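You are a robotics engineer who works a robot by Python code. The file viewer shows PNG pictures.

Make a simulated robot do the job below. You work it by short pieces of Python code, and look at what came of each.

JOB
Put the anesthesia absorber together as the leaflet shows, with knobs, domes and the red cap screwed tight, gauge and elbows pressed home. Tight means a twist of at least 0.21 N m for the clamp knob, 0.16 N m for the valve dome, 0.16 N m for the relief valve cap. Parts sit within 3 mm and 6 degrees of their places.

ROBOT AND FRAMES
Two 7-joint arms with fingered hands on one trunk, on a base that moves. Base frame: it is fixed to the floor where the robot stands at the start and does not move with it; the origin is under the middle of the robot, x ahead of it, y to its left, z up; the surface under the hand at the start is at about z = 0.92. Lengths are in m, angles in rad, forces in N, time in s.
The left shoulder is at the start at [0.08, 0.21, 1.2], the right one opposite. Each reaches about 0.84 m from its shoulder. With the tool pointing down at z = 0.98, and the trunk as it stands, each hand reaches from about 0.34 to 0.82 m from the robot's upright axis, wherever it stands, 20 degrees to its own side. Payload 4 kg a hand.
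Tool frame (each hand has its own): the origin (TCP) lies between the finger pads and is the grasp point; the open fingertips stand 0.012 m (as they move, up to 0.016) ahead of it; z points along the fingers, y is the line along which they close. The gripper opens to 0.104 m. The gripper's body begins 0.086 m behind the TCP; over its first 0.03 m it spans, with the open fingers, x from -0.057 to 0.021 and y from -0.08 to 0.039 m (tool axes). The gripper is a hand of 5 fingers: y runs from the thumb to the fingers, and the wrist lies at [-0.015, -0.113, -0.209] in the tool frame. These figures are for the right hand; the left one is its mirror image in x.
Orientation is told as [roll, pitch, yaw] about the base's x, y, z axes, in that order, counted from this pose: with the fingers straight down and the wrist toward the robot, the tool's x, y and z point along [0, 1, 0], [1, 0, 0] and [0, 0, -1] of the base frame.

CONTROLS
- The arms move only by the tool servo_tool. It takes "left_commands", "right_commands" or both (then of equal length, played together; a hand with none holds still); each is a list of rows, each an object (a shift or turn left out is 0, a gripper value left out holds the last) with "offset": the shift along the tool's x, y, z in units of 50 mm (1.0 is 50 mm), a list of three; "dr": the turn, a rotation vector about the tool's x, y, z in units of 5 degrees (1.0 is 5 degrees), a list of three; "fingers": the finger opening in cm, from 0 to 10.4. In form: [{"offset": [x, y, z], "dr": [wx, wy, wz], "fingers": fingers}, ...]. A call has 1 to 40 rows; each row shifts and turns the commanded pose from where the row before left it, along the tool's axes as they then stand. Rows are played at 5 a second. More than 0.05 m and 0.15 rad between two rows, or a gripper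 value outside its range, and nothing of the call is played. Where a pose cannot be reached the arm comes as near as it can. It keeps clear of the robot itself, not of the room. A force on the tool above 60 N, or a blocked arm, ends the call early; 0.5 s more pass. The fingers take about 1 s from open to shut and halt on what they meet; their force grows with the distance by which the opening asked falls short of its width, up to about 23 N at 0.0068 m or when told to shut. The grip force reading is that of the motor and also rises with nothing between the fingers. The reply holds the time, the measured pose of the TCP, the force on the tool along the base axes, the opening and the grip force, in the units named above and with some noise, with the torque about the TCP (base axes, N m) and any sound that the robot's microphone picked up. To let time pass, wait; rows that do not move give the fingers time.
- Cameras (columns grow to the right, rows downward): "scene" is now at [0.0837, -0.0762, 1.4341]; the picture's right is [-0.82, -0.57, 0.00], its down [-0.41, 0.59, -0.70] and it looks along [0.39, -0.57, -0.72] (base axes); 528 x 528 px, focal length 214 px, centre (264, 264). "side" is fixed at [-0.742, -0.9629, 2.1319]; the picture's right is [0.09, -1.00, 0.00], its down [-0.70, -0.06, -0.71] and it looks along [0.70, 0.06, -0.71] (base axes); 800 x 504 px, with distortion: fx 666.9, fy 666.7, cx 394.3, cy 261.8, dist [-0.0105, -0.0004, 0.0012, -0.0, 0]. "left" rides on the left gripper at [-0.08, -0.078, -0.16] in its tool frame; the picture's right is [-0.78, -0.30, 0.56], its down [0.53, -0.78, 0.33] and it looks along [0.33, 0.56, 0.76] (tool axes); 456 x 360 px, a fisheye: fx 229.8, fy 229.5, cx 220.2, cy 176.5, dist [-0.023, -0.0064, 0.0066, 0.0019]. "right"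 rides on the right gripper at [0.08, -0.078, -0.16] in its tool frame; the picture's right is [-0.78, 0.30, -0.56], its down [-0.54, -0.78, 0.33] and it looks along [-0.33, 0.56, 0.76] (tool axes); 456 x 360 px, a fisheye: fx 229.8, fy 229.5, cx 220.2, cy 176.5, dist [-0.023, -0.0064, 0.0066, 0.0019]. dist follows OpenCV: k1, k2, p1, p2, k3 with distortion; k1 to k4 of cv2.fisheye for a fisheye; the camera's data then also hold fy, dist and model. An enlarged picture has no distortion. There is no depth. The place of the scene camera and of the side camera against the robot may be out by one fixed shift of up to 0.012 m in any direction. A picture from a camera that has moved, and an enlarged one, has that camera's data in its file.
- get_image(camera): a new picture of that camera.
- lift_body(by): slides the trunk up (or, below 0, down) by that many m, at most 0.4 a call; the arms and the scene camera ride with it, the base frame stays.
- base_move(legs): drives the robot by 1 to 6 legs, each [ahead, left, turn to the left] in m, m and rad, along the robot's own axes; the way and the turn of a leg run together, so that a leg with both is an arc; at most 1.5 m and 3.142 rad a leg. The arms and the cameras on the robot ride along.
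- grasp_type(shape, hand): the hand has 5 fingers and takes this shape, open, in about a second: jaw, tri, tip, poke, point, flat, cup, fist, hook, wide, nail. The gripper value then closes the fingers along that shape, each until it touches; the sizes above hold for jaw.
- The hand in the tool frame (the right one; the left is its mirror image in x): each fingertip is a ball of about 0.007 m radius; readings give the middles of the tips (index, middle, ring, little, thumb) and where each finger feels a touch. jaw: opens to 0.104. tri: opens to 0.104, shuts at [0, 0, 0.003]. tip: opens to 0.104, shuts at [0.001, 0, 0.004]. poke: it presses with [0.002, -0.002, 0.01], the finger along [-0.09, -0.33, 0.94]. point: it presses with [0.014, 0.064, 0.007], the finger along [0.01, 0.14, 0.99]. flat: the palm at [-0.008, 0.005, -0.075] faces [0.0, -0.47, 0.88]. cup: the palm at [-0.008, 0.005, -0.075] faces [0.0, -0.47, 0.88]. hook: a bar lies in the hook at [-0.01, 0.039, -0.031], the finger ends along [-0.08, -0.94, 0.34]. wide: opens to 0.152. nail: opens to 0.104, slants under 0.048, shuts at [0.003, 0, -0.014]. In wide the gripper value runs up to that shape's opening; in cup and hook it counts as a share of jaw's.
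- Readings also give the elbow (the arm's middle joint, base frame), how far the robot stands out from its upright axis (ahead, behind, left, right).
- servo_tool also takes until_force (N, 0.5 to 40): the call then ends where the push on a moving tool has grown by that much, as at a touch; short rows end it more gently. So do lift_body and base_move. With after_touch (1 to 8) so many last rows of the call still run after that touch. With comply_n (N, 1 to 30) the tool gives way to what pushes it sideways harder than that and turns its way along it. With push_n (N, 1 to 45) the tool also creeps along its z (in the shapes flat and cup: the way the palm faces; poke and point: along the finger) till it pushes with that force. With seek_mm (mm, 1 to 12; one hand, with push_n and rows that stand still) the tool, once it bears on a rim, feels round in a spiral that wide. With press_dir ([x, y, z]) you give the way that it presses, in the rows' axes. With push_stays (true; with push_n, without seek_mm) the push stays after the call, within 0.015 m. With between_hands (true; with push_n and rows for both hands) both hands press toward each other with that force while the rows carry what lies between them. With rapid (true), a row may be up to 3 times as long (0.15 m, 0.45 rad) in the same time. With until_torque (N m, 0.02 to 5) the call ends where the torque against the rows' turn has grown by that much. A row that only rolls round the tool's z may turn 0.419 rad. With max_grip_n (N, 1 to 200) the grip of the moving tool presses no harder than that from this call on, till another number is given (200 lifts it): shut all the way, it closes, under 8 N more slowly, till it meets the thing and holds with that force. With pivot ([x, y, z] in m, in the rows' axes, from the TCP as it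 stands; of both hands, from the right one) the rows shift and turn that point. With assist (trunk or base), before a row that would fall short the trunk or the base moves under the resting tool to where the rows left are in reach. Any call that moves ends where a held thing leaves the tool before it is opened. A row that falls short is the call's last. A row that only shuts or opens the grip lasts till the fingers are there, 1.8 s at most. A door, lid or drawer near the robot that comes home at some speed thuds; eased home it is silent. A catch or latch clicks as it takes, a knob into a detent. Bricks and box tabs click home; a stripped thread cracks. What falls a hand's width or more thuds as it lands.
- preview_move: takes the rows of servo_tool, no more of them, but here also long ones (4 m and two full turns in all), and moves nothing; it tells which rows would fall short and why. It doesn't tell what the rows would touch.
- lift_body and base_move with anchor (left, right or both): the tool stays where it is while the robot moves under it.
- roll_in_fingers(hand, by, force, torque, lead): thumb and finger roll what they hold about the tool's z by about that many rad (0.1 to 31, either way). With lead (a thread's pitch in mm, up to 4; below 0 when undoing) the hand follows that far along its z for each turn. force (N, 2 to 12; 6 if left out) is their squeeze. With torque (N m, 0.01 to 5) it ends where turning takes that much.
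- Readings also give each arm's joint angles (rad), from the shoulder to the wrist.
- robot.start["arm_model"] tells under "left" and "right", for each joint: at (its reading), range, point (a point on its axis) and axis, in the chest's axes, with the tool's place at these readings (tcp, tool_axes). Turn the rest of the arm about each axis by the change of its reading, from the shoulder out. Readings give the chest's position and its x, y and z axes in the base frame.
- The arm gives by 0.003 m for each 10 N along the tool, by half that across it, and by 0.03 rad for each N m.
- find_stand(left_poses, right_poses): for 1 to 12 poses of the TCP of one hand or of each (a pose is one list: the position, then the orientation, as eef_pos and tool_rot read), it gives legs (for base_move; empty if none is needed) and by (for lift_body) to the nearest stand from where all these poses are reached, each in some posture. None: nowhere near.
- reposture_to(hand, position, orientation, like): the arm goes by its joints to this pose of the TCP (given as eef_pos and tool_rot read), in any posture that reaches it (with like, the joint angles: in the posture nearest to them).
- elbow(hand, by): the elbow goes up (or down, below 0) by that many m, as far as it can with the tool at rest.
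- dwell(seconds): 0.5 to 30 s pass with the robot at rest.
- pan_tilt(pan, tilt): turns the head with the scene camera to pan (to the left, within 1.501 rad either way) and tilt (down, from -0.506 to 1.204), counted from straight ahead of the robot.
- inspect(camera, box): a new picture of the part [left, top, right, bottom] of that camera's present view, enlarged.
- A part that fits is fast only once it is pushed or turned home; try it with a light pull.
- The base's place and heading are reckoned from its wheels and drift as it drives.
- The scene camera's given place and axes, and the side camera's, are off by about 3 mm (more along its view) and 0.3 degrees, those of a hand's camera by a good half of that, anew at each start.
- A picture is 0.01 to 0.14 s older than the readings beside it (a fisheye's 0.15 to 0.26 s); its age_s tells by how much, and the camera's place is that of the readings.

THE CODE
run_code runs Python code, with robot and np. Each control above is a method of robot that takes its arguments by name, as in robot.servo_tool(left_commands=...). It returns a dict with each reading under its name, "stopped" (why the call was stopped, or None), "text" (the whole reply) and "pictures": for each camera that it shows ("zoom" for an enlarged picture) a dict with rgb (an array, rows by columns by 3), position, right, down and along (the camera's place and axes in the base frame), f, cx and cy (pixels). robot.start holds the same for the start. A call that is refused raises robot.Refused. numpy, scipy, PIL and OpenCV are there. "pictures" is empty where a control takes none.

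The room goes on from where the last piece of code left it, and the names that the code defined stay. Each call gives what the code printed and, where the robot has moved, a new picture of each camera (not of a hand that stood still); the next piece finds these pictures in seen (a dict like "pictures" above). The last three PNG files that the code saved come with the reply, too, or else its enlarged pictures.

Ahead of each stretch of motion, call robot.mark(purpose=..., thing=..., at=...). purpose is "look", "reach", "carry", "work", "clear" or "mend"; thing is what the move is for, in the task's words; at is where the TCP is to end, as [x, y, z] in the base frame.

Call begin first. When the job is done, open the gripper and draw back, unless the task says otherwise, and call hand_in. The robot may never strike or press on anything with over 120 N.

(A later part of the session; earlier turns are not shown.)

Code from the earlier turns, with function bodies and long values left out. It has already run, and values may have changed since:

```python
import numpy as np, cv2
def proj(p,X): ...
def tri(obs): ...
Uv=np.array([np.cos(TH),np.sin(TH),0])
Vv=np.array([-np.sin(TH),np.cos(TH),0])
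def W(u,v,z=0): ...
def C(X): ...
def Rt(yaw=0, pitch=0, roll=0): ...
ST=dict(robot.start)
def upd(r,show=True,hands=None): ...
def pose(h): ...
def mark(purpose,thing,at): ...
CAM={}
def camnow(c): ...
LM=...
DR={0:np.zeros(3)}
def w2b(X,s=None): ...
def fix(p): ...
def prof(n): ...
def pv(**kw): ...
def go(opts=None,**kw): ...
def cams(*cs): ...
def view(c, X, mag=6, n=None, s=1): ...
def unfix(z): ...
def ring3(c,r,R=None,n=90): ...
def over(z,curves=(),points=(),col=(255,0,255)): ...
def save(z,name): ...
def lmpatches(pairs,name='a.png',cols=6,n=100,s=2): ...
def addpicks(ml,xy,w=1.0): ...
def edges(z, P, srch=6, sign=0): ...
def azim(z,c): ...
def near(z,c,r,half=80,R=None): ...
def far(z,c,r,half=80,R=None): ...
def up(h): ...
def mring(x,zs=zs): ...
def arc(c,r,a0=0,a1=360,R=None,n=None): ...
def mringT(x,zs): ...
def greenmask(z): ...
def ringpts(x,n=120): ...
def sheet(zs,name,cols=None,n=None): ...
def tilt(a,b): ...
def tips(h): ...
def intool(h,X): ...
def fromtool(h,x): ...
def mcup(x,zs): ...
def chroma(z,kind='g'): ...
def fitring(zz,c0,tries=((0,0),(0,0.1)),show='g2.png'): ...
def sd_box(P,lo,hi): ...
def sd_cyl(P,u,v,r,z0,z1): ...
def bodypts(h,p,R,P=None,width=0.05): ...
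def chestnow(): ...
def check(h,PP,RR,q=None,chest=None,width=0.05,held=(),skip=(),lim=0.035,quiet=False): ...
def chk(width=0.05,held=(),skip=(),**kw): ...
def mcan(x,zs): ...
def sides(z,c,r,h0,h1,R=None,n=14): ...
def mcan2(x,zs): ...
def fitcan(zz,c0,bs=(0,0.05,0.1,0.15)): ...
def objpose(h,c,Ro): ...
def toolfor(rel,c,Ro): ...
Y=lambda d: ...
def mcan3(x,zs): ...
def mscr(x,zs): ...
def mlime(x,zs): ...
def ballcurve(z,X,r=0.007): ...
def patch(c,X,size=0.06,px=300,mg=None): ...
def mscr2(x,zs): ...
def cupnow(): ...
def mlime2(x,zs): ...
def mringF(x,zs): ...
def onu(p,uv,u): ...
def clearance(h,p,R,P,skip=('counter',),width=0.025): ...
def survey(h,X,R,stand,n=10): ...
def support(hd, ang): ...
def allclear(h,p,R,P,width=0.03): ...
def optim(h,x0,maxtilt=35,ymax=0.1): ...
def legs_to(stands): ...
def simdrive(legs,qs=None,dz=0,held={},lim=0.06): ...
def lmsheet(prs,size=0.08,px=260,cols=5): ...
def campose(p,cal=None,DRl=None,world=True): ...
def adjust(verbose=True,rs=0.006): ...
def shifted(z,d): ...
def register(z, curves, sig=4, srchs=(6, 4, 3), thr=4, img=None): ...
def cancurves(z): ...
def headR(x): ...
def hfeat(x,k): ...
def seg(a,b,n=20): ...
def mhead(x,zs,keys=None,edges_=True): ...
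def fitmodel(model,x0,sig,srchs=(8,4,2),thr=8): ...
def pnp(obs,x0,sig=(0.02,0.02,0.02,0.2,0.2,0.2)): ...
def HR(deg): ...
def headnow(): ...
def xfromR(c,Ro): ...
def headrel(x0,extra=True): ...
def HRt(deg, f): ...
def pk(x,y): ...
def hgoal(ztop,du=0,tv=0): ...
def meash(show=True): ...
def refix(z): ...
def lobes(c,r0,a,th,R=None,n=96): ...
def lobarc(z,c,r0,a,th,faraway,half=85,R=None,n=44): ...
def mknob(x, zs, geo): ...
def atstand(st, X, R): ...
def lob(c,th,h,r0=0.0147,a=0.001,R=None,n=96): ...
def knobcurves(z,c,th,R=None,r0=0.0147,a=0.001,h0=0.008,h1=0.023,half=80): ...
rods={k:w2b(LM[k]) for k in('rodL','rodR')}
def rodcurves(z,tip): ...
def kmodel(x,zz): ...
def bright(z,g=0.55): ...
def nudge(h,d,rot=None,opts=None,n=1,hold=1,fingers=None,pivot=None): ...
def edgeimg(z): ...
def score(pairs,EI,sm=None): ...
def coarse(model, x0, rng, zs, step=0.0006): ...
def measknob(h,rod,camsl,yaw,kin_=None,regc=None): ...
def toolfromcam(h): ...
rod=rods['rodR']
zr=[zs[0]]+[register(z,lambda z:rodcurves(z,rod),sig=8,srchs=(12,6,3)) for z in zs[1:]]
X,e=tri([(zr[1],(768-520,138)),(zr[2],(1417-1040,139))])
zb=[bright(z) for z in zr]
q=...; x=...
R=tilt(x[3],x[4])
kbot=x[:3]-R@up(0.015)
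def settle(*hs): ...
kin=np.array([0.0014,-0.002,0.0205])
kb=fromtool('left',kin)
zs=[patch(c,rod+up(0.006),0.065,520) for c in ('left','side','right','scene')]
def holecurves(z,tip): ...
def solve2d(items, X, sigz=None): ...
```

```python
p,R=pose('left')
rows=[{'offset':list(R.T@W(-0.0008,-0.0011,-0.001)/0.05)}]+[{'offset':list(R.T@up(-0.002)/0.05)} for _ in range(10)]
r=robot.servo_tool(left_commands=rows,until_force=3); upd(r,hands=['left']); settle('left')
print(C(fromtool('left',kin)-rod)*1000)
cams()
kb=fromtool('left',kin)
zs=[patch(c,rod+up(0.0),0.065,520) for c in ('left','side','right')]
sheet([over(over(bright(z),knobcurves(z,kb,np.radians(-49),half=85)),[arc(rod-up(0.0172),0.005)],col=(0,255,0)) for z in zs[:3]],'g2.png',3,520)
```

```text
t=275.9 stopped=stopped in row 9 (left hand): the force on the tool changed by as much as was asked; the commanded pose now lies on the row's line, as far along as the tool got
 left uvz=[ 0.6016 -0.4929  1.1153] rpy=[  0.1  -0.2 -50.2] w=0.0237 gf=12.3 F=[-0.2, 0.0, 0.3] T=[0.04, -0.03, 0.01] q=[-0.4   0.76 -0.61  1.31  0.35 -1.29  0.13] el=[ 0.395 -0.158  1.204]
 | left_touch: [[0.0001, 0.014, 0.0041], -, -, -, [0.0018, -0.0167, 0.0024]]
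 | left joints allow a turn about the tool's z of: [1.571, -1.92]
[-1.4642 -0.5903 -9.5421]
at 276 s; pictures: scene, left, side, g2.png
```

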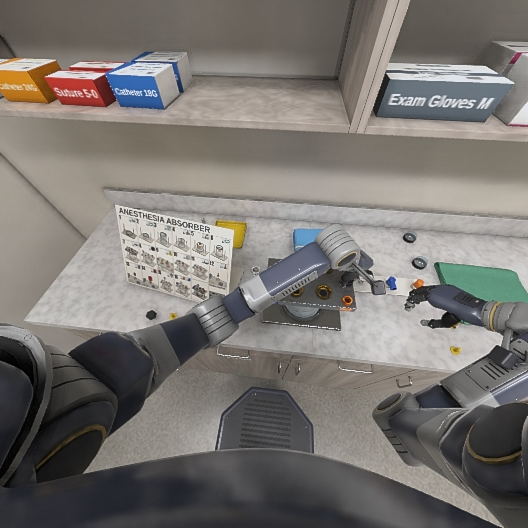

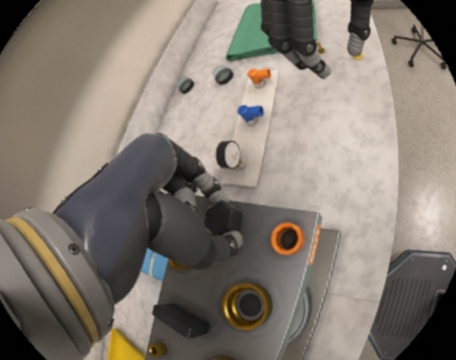

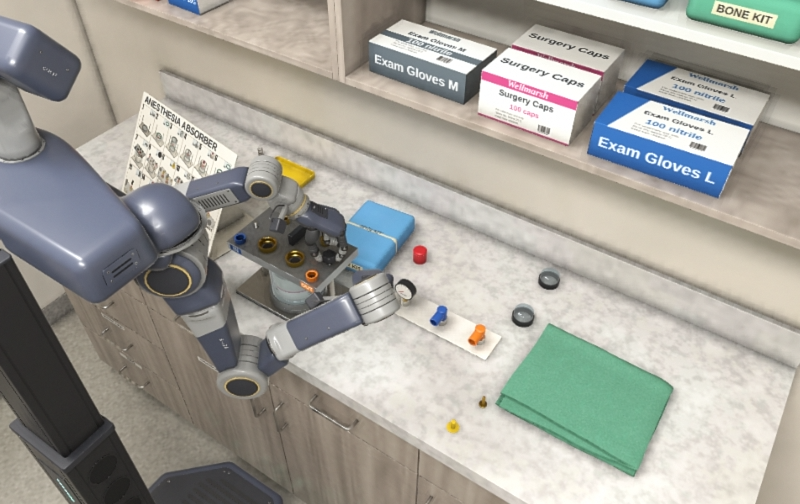

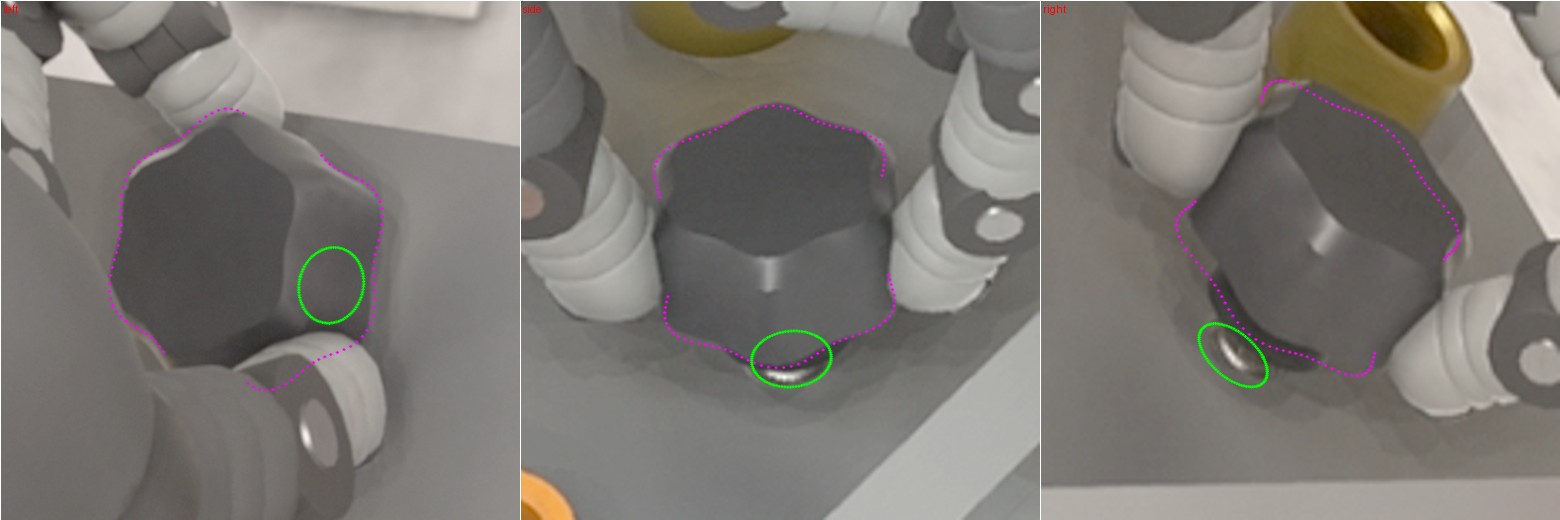

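```python
def knobz(rod,camsl=('side','right'),h='left',z0=None,yaw0=None):
    cams(*camsl,h); out=[]
    zs=[bright(patch(c,rod,0.065,520)) for c in (h,)+tuple(camsl)]
    return zs
zs0=knobz(rod)
mark('work','clamp knob',pose('left')[0]-up(0.007))
r=robot.roll_in_fingers(hand='left',by=6.3,force=6,torque=0.1,lead=1.25); upd(r,hands=['left']); print(r['text'][:600]); settle('left')
zs1=knobz(rod)
sheet(zs0+zs1,'g2.png',3,520)
```

```text
t=298.4 stopped=None
 left uvz=[ 0.6017 -0.4931  1.1136] rpy=[  0.1  -0.2 -50.2] w=0.0318 gf=0.0 F=[0.1, 0.2, 0.4] T=[0.03, 0.0, 0.0] q=[-0.4   0.75 -0.61  1.31  0.35 -1.29  0.13] el=[ 0.397 -0.157  1.204]
 | fingers rolled: 6.266
 | strokes: 11
clock: 298.4
left_eef_pos: [0.2837, -0.7244, 1.1136]
left_tool_rot: [0.001, -0.003, -1.387]
left_wrist_force: [0.1, 0.2, 0.4]
left_wrist_torque: [0.03, 0.0, 0.0]
left_gripper_width: 0.0318
left_gripper_force: 0.0
left_shape: tip
left_fingertips: [[-0.0011, 0.0238, 0.0056], [0.0081, -0.0037, -0.0513], [0.0247, -0.0054, -0.0585], [0.0366, -0.0062, -0.0655], [0.0009, -0.027, 0.0032]]
left_joint angles: [-0.405, 0.754, -0.614, 1.314, 0.353, -1.292, 0.127]
left_elbow: [0.2697, -0.3313, 1.2035]
right_eef_pos: [0.1315, -0.8257, 1.1251]
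right_tool_rot: [0.0, -0.136, 0.197]
right_wrist_force: [0.6, 0.7
at 298 s; pictures: scene, left, side, g2.png
```

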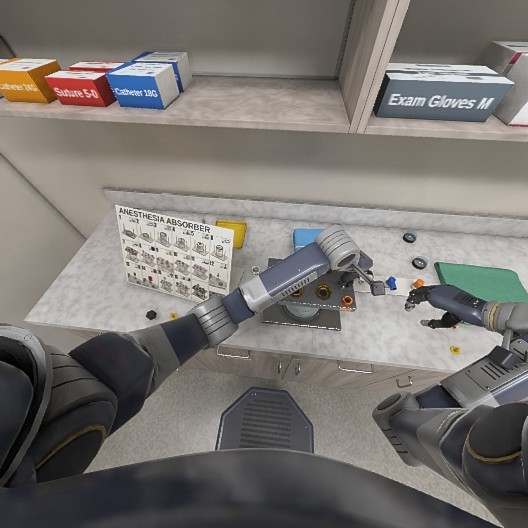

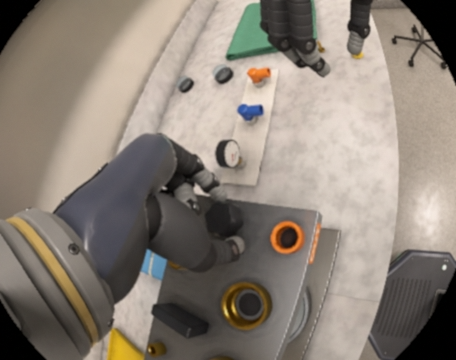

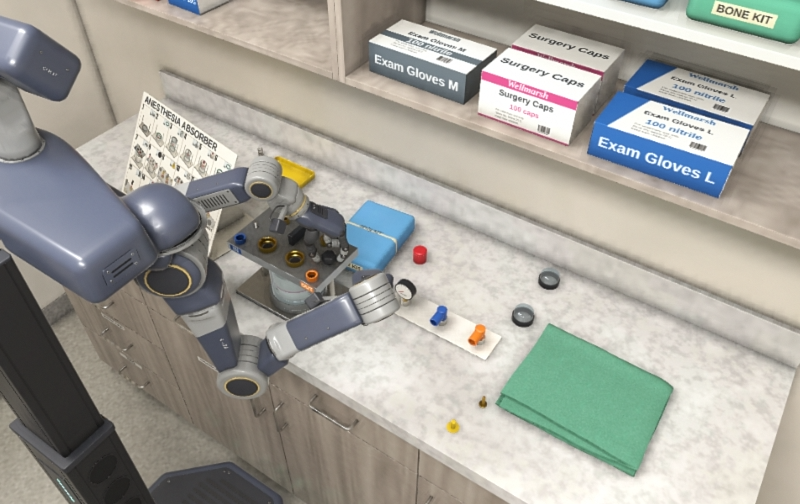

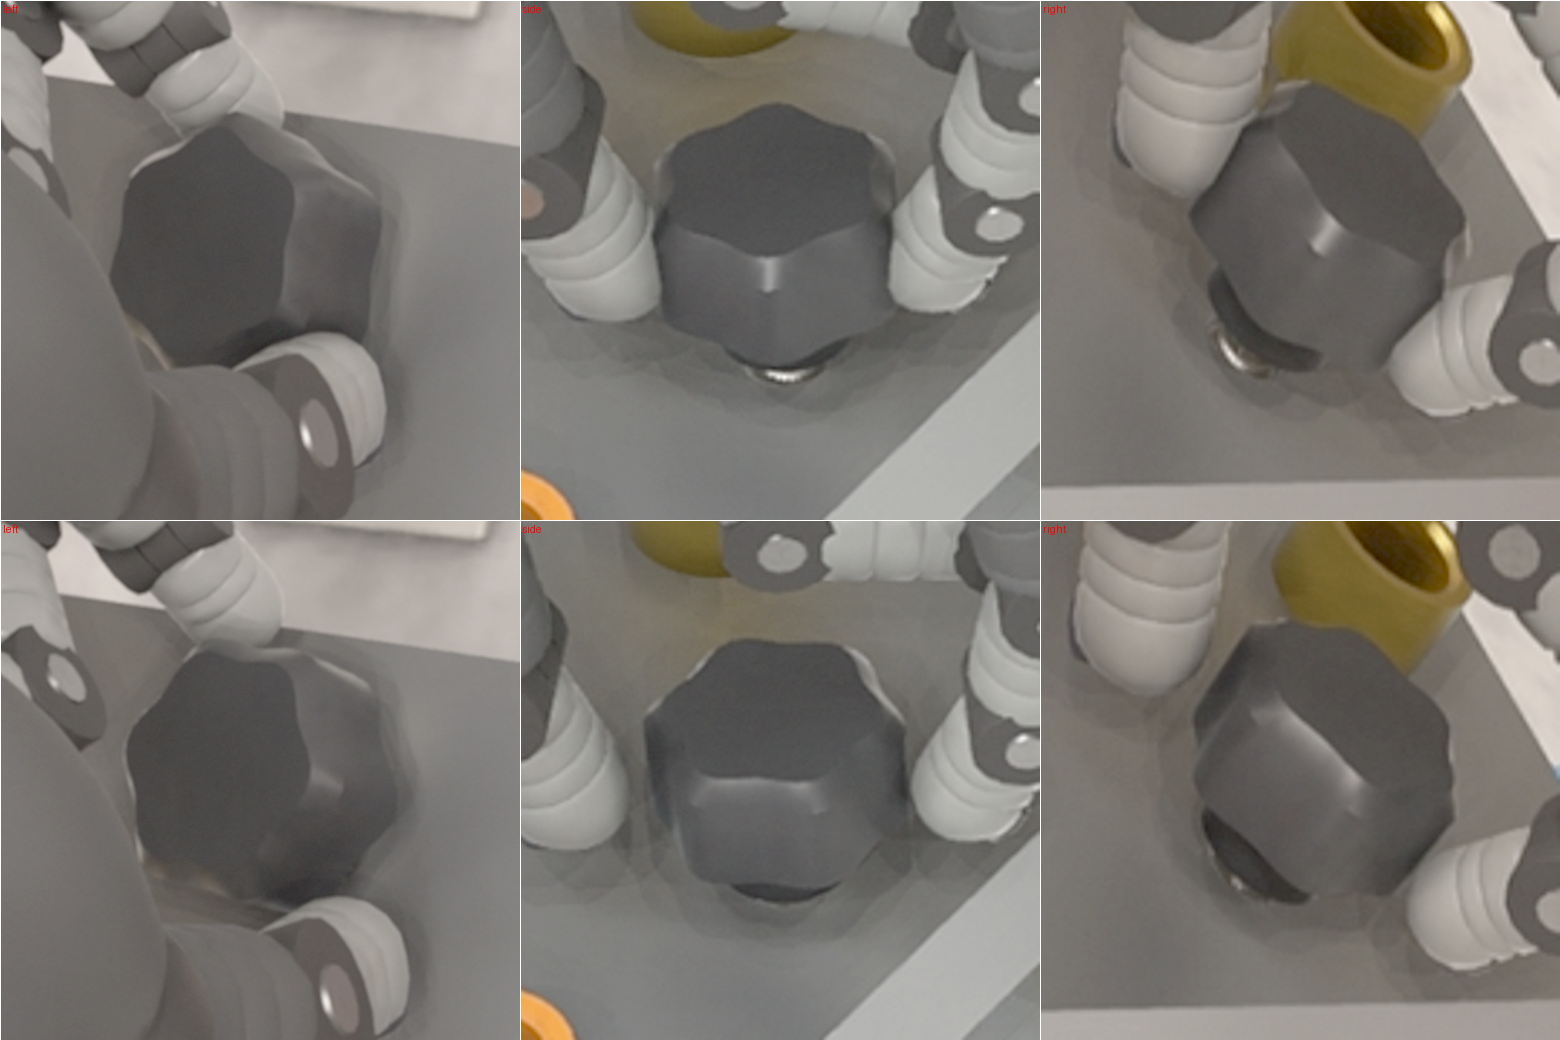

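```python
def headshot(camsl=('side','right','scene')):
    cams(*camsl); return [patch(c,w2b(W(0.5953,-0.3914,1.088)),0.32,520) for c in camsl]
H0=headshot()
r=robot.roll_in_fingers(hand='left',by=17,force=6,torque=0.08,lead=2.0); upd(r,hands=['left']); settle('left')
zs2=knobz(rod)
sheet(zs1+zs2,'g2.png',3,520)
```

```text
t=340.2 stopped=the twist at the wrist rose to the torque asked for
 left uvz=[ 0.6002 -0.4924  1.1102] rpy=[  0.1  -0.2 -50.2] w=0.0238 gf=0.1 F=[-0.7, 0.1, 0.0] T=[-0.01, -0.01, 0.0] q=[-0.4   0.75 -0.62  1.31  0.35 -1.28  0.13] el=[ 0.394 -0.157  1.2  ]
 | left_mean force: [-0.21, -0.35, 0.09]
 | right_mean force: [0.13, 0.03, -0.01]
 | fingers rolled: 12.811
 | strokes: 20
at 340 s; pictures: scene, left, side, g2.png
```

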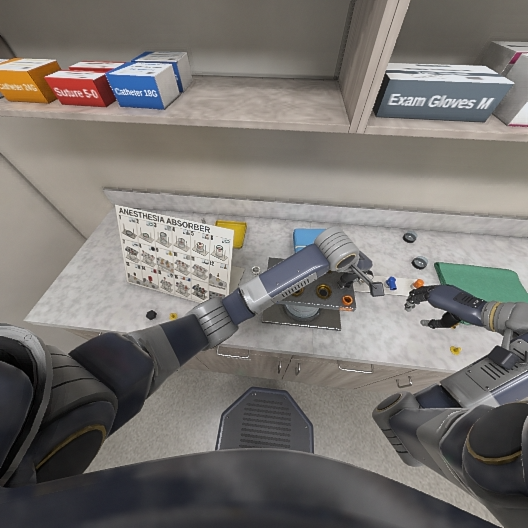

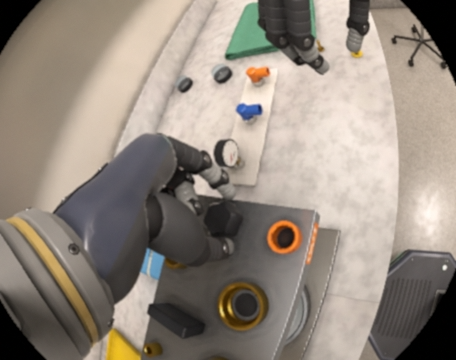

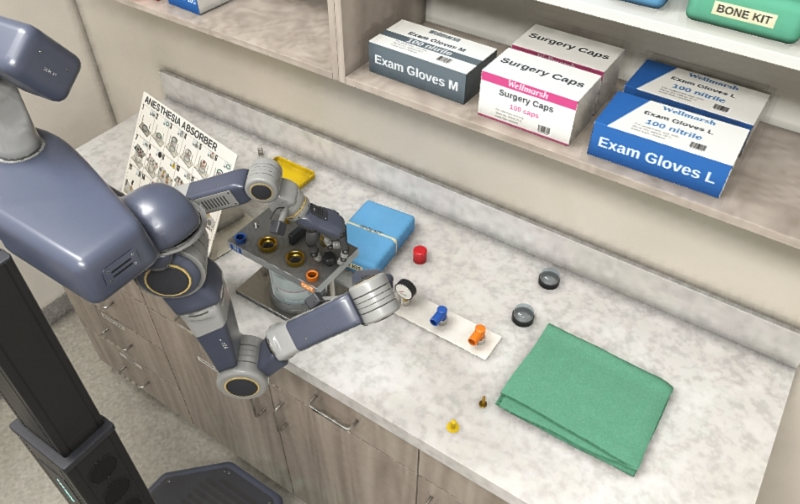

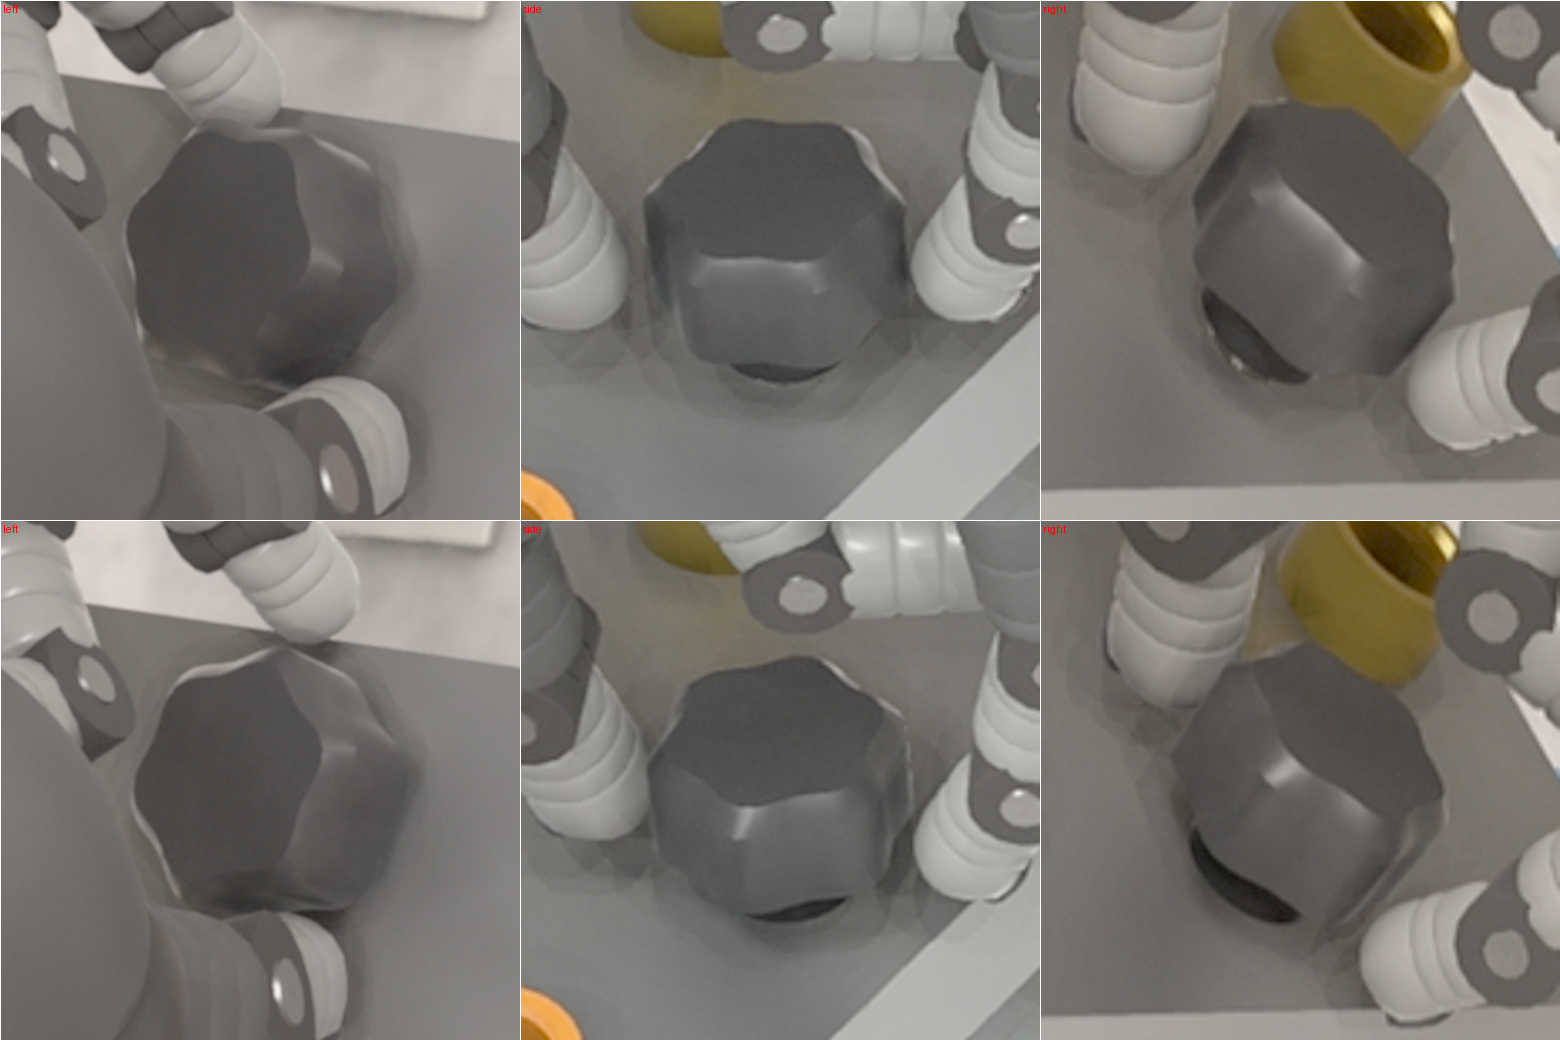

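```python
H1=headshot()
def blend(a,b):
    o=dict(a); ga=cv2.cvtColor(bright(a)['rgb'],cv2.COLOR_RGB2GRAY); gb=cv2.cvtColor(bright(b)['rgb'],cv2.COLOR_RGB2GRAY); o['rgb']=np.dstack([ga,gb,gb]); return o
sheet(H1+[blend(a,b) for a,b in zip(H0,H1)],'g2.png',3,520)
hx0=np.r_[w2b(W(0.5953,-0.3914,1.088)),0,0,-DR[5][2]]
for Hs in (H0,H1):
    x,q=fitmodel(lambda x:mhead(x,Hs[:2],keys=['seatL','seatR','blue','orange','holeL']),hx0,[0.002]*3+[0.02]*3,srchs=(5,3,2),thr=5)
    print(C(x[:3]),np.degrees(x[3:]).round(2),q)
```

```text
[ 0.601  -0.3822  1.089 ] [-0.24  0.37  1.66] (508, 0.37)
[ 0.6012 -0.3819  1.0887] [ 0.26 -0.12  1.03] (508, 0.48)
at 340 s; pictures: g2.png
```

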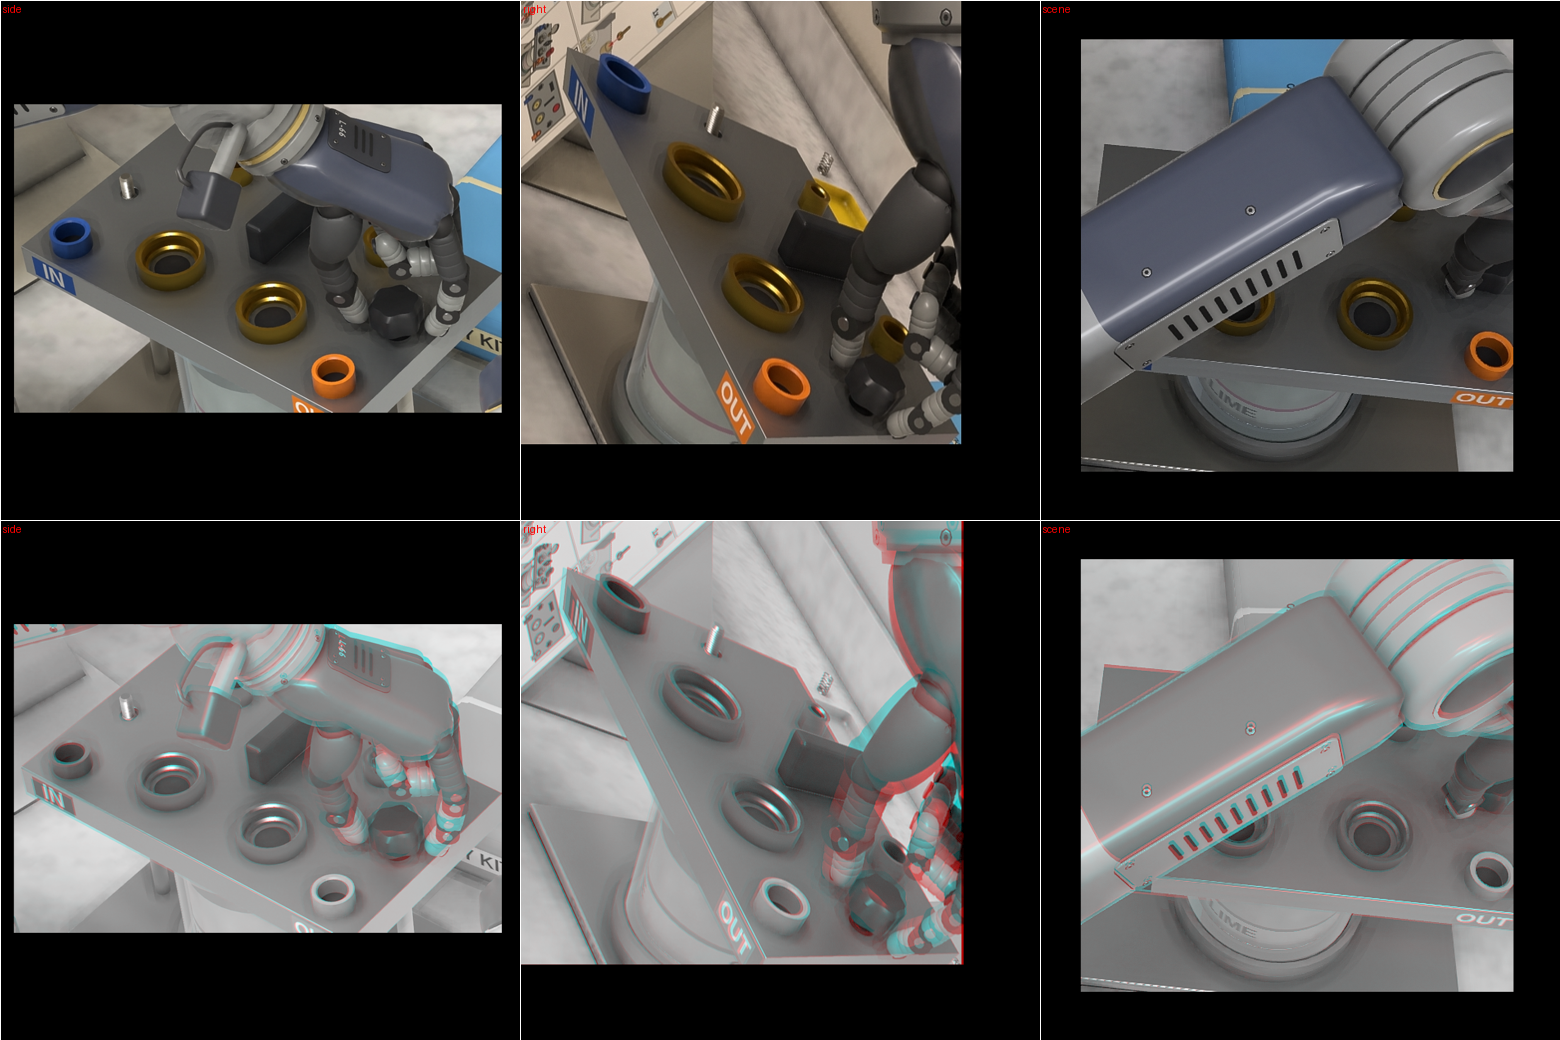

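```python
r=robot.roll_in_fingers(hand='left',by=3.0,force=12,torque=0.3,lead=2.0); upd(r,hands=['left']); settle('left')
print(r['left_fingertips'])
zs3=knobz(rod)
sheet(zs2+zs3,'g2.png',3,520)
H2=headshot()
x,q=fitmodel(lambda x:mhead(x,H2[:2],keys=['seatL','seatR','blue','orange','holeL']),hx0,[0.002]*3+[0.02]*3,srchs=(5,3,2),thr=5)
print(C(x[:3]),np.degrees(x[3:]).round(2),q)
sheet([blend(a,b) for a,b in zip(H1,H2)],'g3.png',3,520)
```

```text
t=397.4 stopped=it turns too hard, or the strokes slip, at about 0.16 N m
 left uvz=[ 0.5953 -0.5114  1.1138] rpy=[ -0.2  -0.3 -30.1] w=0.0462 gf=0.1 F=[-0.2, 0.8, -0.5] T=[-0.01, -0.05, 0.0] q=[-0.56  0.76 -0.57  1.28  0.06 -1.37  0.55] el=[ 0.386 -0.186  1.202]
 | fingers rolled: 2.74
 | strokes: 6
[[0.0002, 0.0307, 0.0036], [0.0076, -0.0048, -0.0469], [0.0248, -0.0073, -0.0557], [0.0357, -0.0091, -0.0625], [-0.0003, -0.0308, 0.0031]]
[ 0.6004 -0.382   1.0889] [0.49 1.36 1.8 ] (437, 0.48)
at 397 s; pictures: scene, left, side, g2.png, g3.png
```

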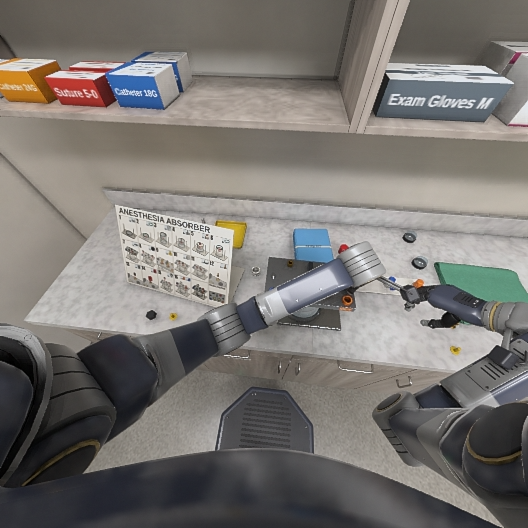

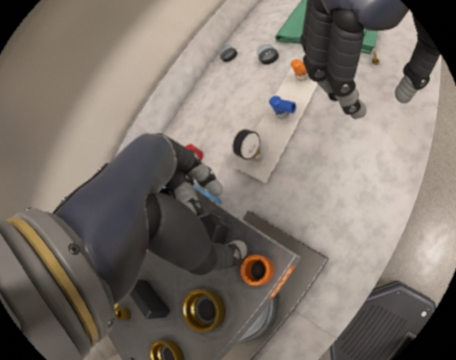

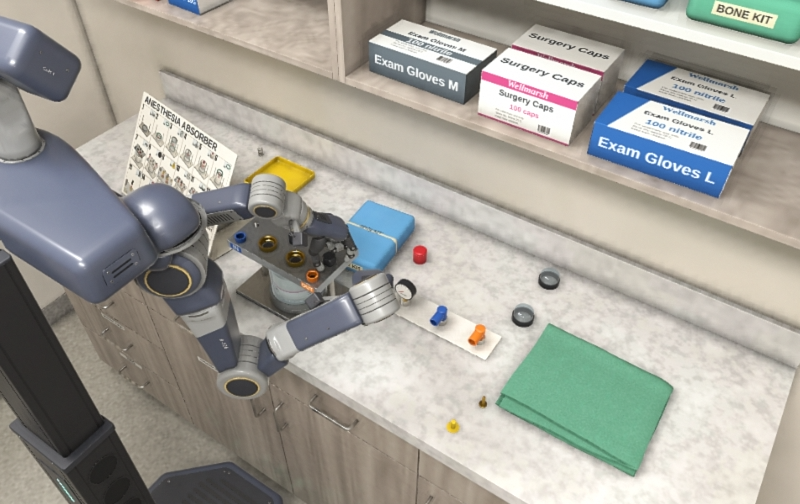

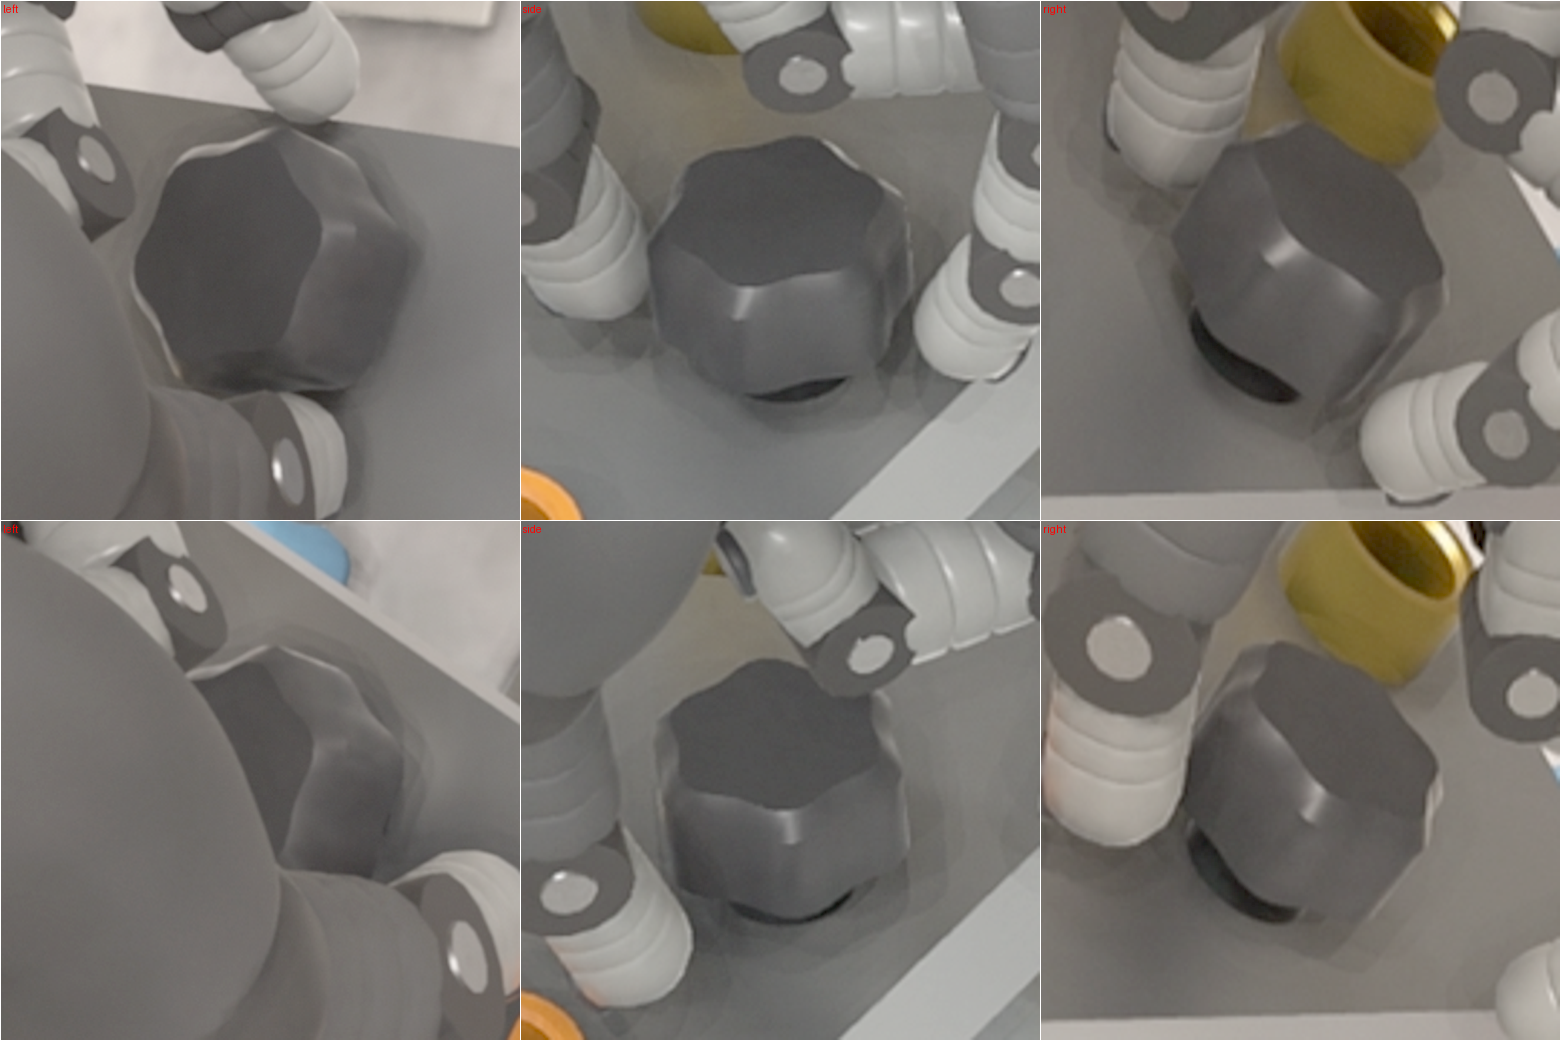

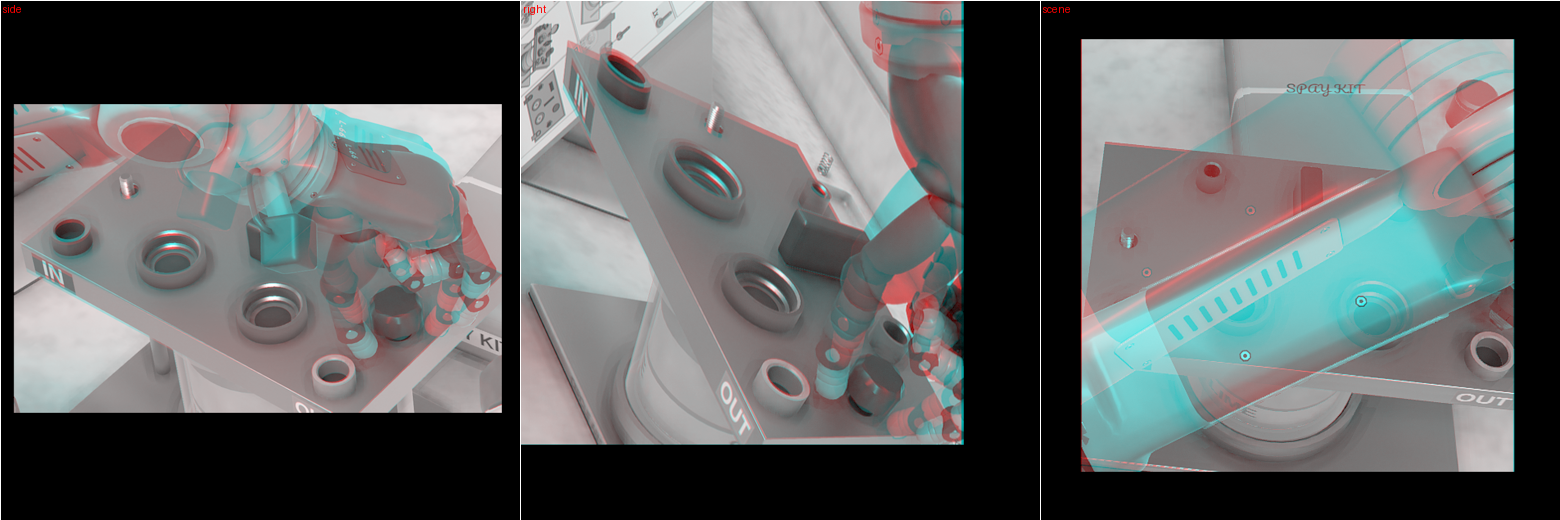

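```python
k1=w2b(W(0.4906,0.1277,0.919)); print(C(k1))
zz=[patch('scene',k1+up(0.015),0.06,400)]
x,q=fitmodel(lambda x:[(z,P) for z in zz for P in knobcurves(z,[x[0],x[1],0.919],x[2])],[k1[0],k1[1],np.radians(-20.5)],[0.003,0.003,0.2],srchs=(14,8,4))
print(C(x[:2]),np.degrees(x[2]),q); k1=np.array([x[0],x[1],0.919]); yk1=np.degrees(x[2])
sheet([over(z,knobcurves(z,k1,x[2])) for z in zz],'g2.png',1,400)
p0,R0g=pose('left'); Rg=Rt(yk1)
pg=k1+up(0.0165)-Rg@np.array([0,-0.0015,0.0035])
wp=[(p0+up(0.05),R0g),(W(0.52,-0.30,1.175),Rt(-28)),(W(0.47,-0.05,1.10),Rt(-22)),(pg+up(0.06),Rg),(pg+up(0.035),Rg)]
chk(left=wp,width=0.046)
```

```text
[0.4827 0.1346 0.919 ]
[0.4815 0.1337] -23.25895582914368 (79, 0.58)
left rows 22 ikerr 0.0000 q_end [ 0.79  0.22  0.25  1.47  0.59 -1.61 -1.43] elbow [ 0.246 -0.07   1.133] q6min -1.80 {('rodR', 'finger'): (0.027, 0), ('rodR', 'thumb'): (0.02, 0), ('head', 'knuckle'): (0.03, 0), ('head', 'finger'): (0.009, 0), ('head', 'thumb'): (0.001, 0)}
at 397 s; pictures: g2.png
```

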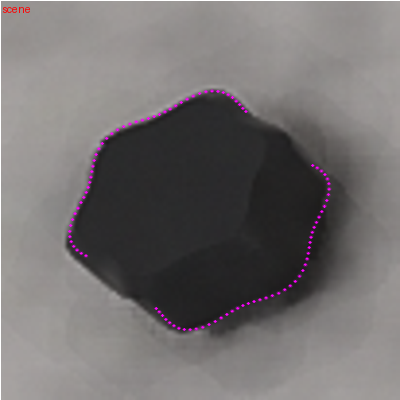

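```python
k1=W(0.4821,0.1340,0.919); yk1=-22; Rg=Rt(yk1)
pg=k1+up(0.0165)-Rg@np.array([0,-0.0015,0.0035])
wp=[(p0+up(0.05),R0g),(W(0.52,-0.30,1.175),Rt(-28)),(W(0.47,-0.05,1.10),Rt(-22)),(pg+up(0.06),Rg),(pg,Rg)]
mark('reach','clamp knob',pg)
go(left=wp,v=0.04,hold=2); settle('left')
T=tips('left'); print(C((T[0]+T[4])/2-k1)*1000)
cams('scene','left')
zz=[patch(c,k1+up(0.015),0.08,500) for c in ('scene','left')]
x,q=fitmodel(lambda x:[(z,P) for z in zz[1:] for P in knobcurves(z,[x[0],x[1],0.919],x[2])],[k1[0],k1[1],np.radians(yk1)],[0.003,0.003,0.2],srchs=(14,8,4))
print(C(x[:2]),np.degrees(x[2]),q,intool('left',[x[0],x[1],0.919]))
sheet([over(bright(z),knobcurves(z,[x[0],x[1],0.919],x[2]),points=[T[0],T[4]]) for z in zz],'g2.png',2,500)
```

```text
t=403.0 stopped=None
 left uvz=[0.4834 0.1328 0.9394] rpy=[ -0.1   0.1 -22.3] w=0.0462 gf=0.1 F=[0.3, -1.1, 0.2] T=[0.0, 0.02, -0.02] q=[ 0.73  0.19  0.33  1.38  0.58 -1.51 -1.5 ] el=[ 0.248 -0.079  1.132]
 | left_mean force: [0.2, 0.01, -0.19]
 | right_mean force: [0.02, -0.24, 0.08]
 | left joints allow a turn about the tool's z of: [2.094, -4.189]
   left err uvz mm [-0.1 -0.7  0.4] deg [-0.03  0.07 -0.35]
[ 1.4858 -1.6414 17.9923]
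[0.4824 0.1337] -20.159899384102797 (94, 0.85) [ 0.0007 -0.0016  0.0213]
at 403 s; pictures: scene, left, side, g2.png
```

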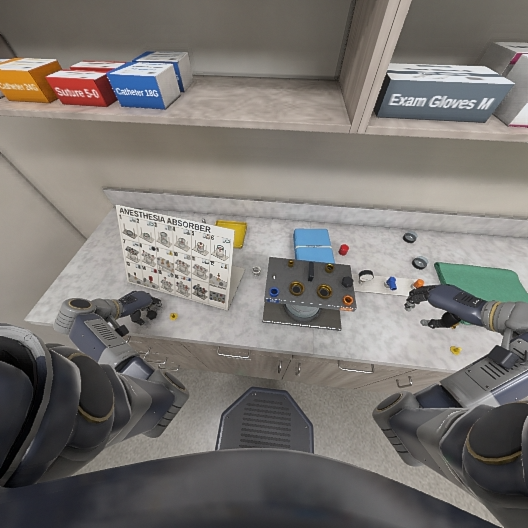

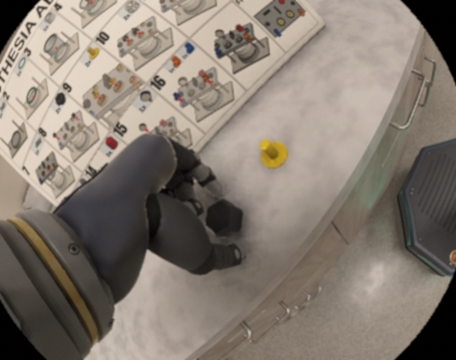

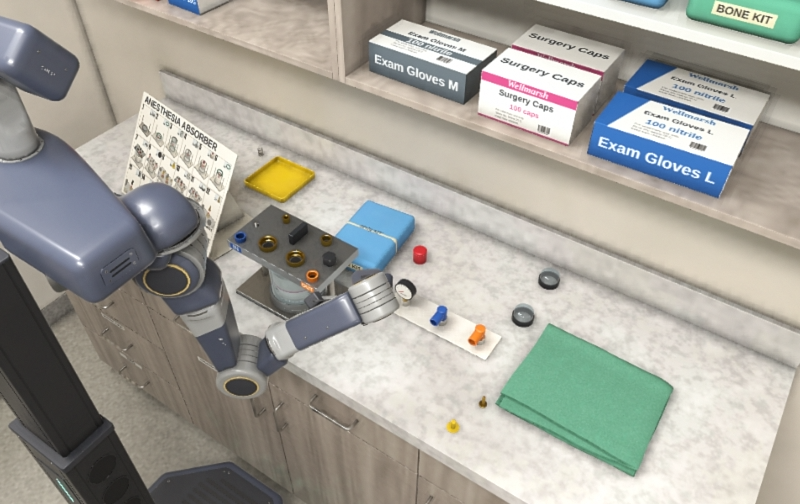

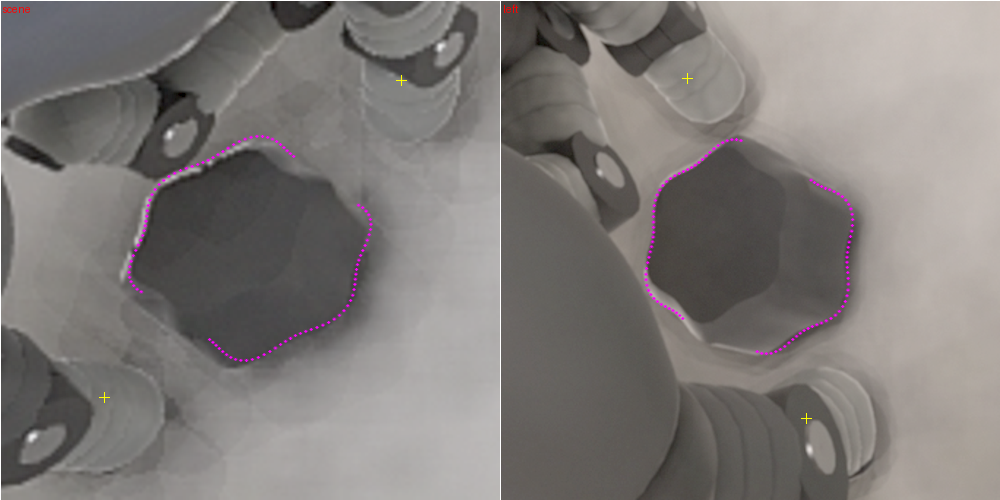

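```python
r=robot.servo_tool(left_commands=[{'fingers':0.0},{'offset':[0,0,0]}],max_grip_n=12); upd(r,hands=['left']); settle('left')
print(ST['left_fingertips'])
H3=headshot()
xh,q=fitmodel(lambda x:mhead(x,H3,keys=['seatL','seatR','blue','orange','gauge','apl']),hx0,[0.002]*3+[0.02]*3,srchs=(5,3,2),thr=5)
print(C(xh[:3]),np.degrees(xh[3:]).round(2),q)
rod=rods['rodL']
zs=[over(patch(c,rod,0.05,400),points=[rod]) for c in('scene','side','right')]
z=patch('left',k1+up(0.015),0.06,400)
x,q=fitmodel(lambda x:[(z,P) for P in knobcurves(z,[x[0],x[1],0.919],x[2])],[k1[0],k1[1],np.radians(yk1)],[0.003,0.003,0.2],srchs=(14,8,4))
print(intool('left',[x[0],x[1],0.919]),np.degrees(x[2]))
sheet(zs+[over(bright(z),knobcurves(z,[x[0],x[1],0.919],x[2]))],'g2.png',4,400)
sheet([over(z,[P for _,P in mhead(xh,[z],keys=['seatL','seatR','blue','orange','gauge','apl'])]) for z in H3],'g3.png',3,520)
zyA=patch('left',w2b(LM['yA'])-up(0.01),0.06,400)
```

```text
t=404.9 stopped=None
 left uvz=[0.4835 0.1327 0.9394] rpy=[ -0.1   0.1 -22.3] w=0.025 gf=11.6 F=[-0.6, 0.7, 0.0] T=[-0.01, -0.02, -0.02] q=[ 0.73  0.19  0.33  1.38  0.58 -1.51 -1.5 ] el=[ 0.248 -0.079  1.132]
 | left_mean force: [-0.01, 0.18, 0.01]
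 | left_touch: [[-0.0005, 0.0149, 0.0046], -, -, -, [0.0015, -0.0161, 0.003]]
 | right_mean force: [0.12, 0.0, 0.03]
 | left joints allow a turn about the tool's z of: [2.094, -4.189]
[[-0.0006, 0.019, 0.0039], [0.0076, -0.0032, -0.0541], [0.0251, -0.0073, -0.0627], [0.0363, -0.0081, -0.0681], [-0.0001, -0.0203, 0.0038]]
[ 0.6008 -0.3831  1.0899] [0.1  0.66 1.37] (807, 0.52)
[ 0.0019 -0.0022  0.0212] -19.60572041788681
at 405 s; pictures: scene, left, side, g2.png, g3.png
```

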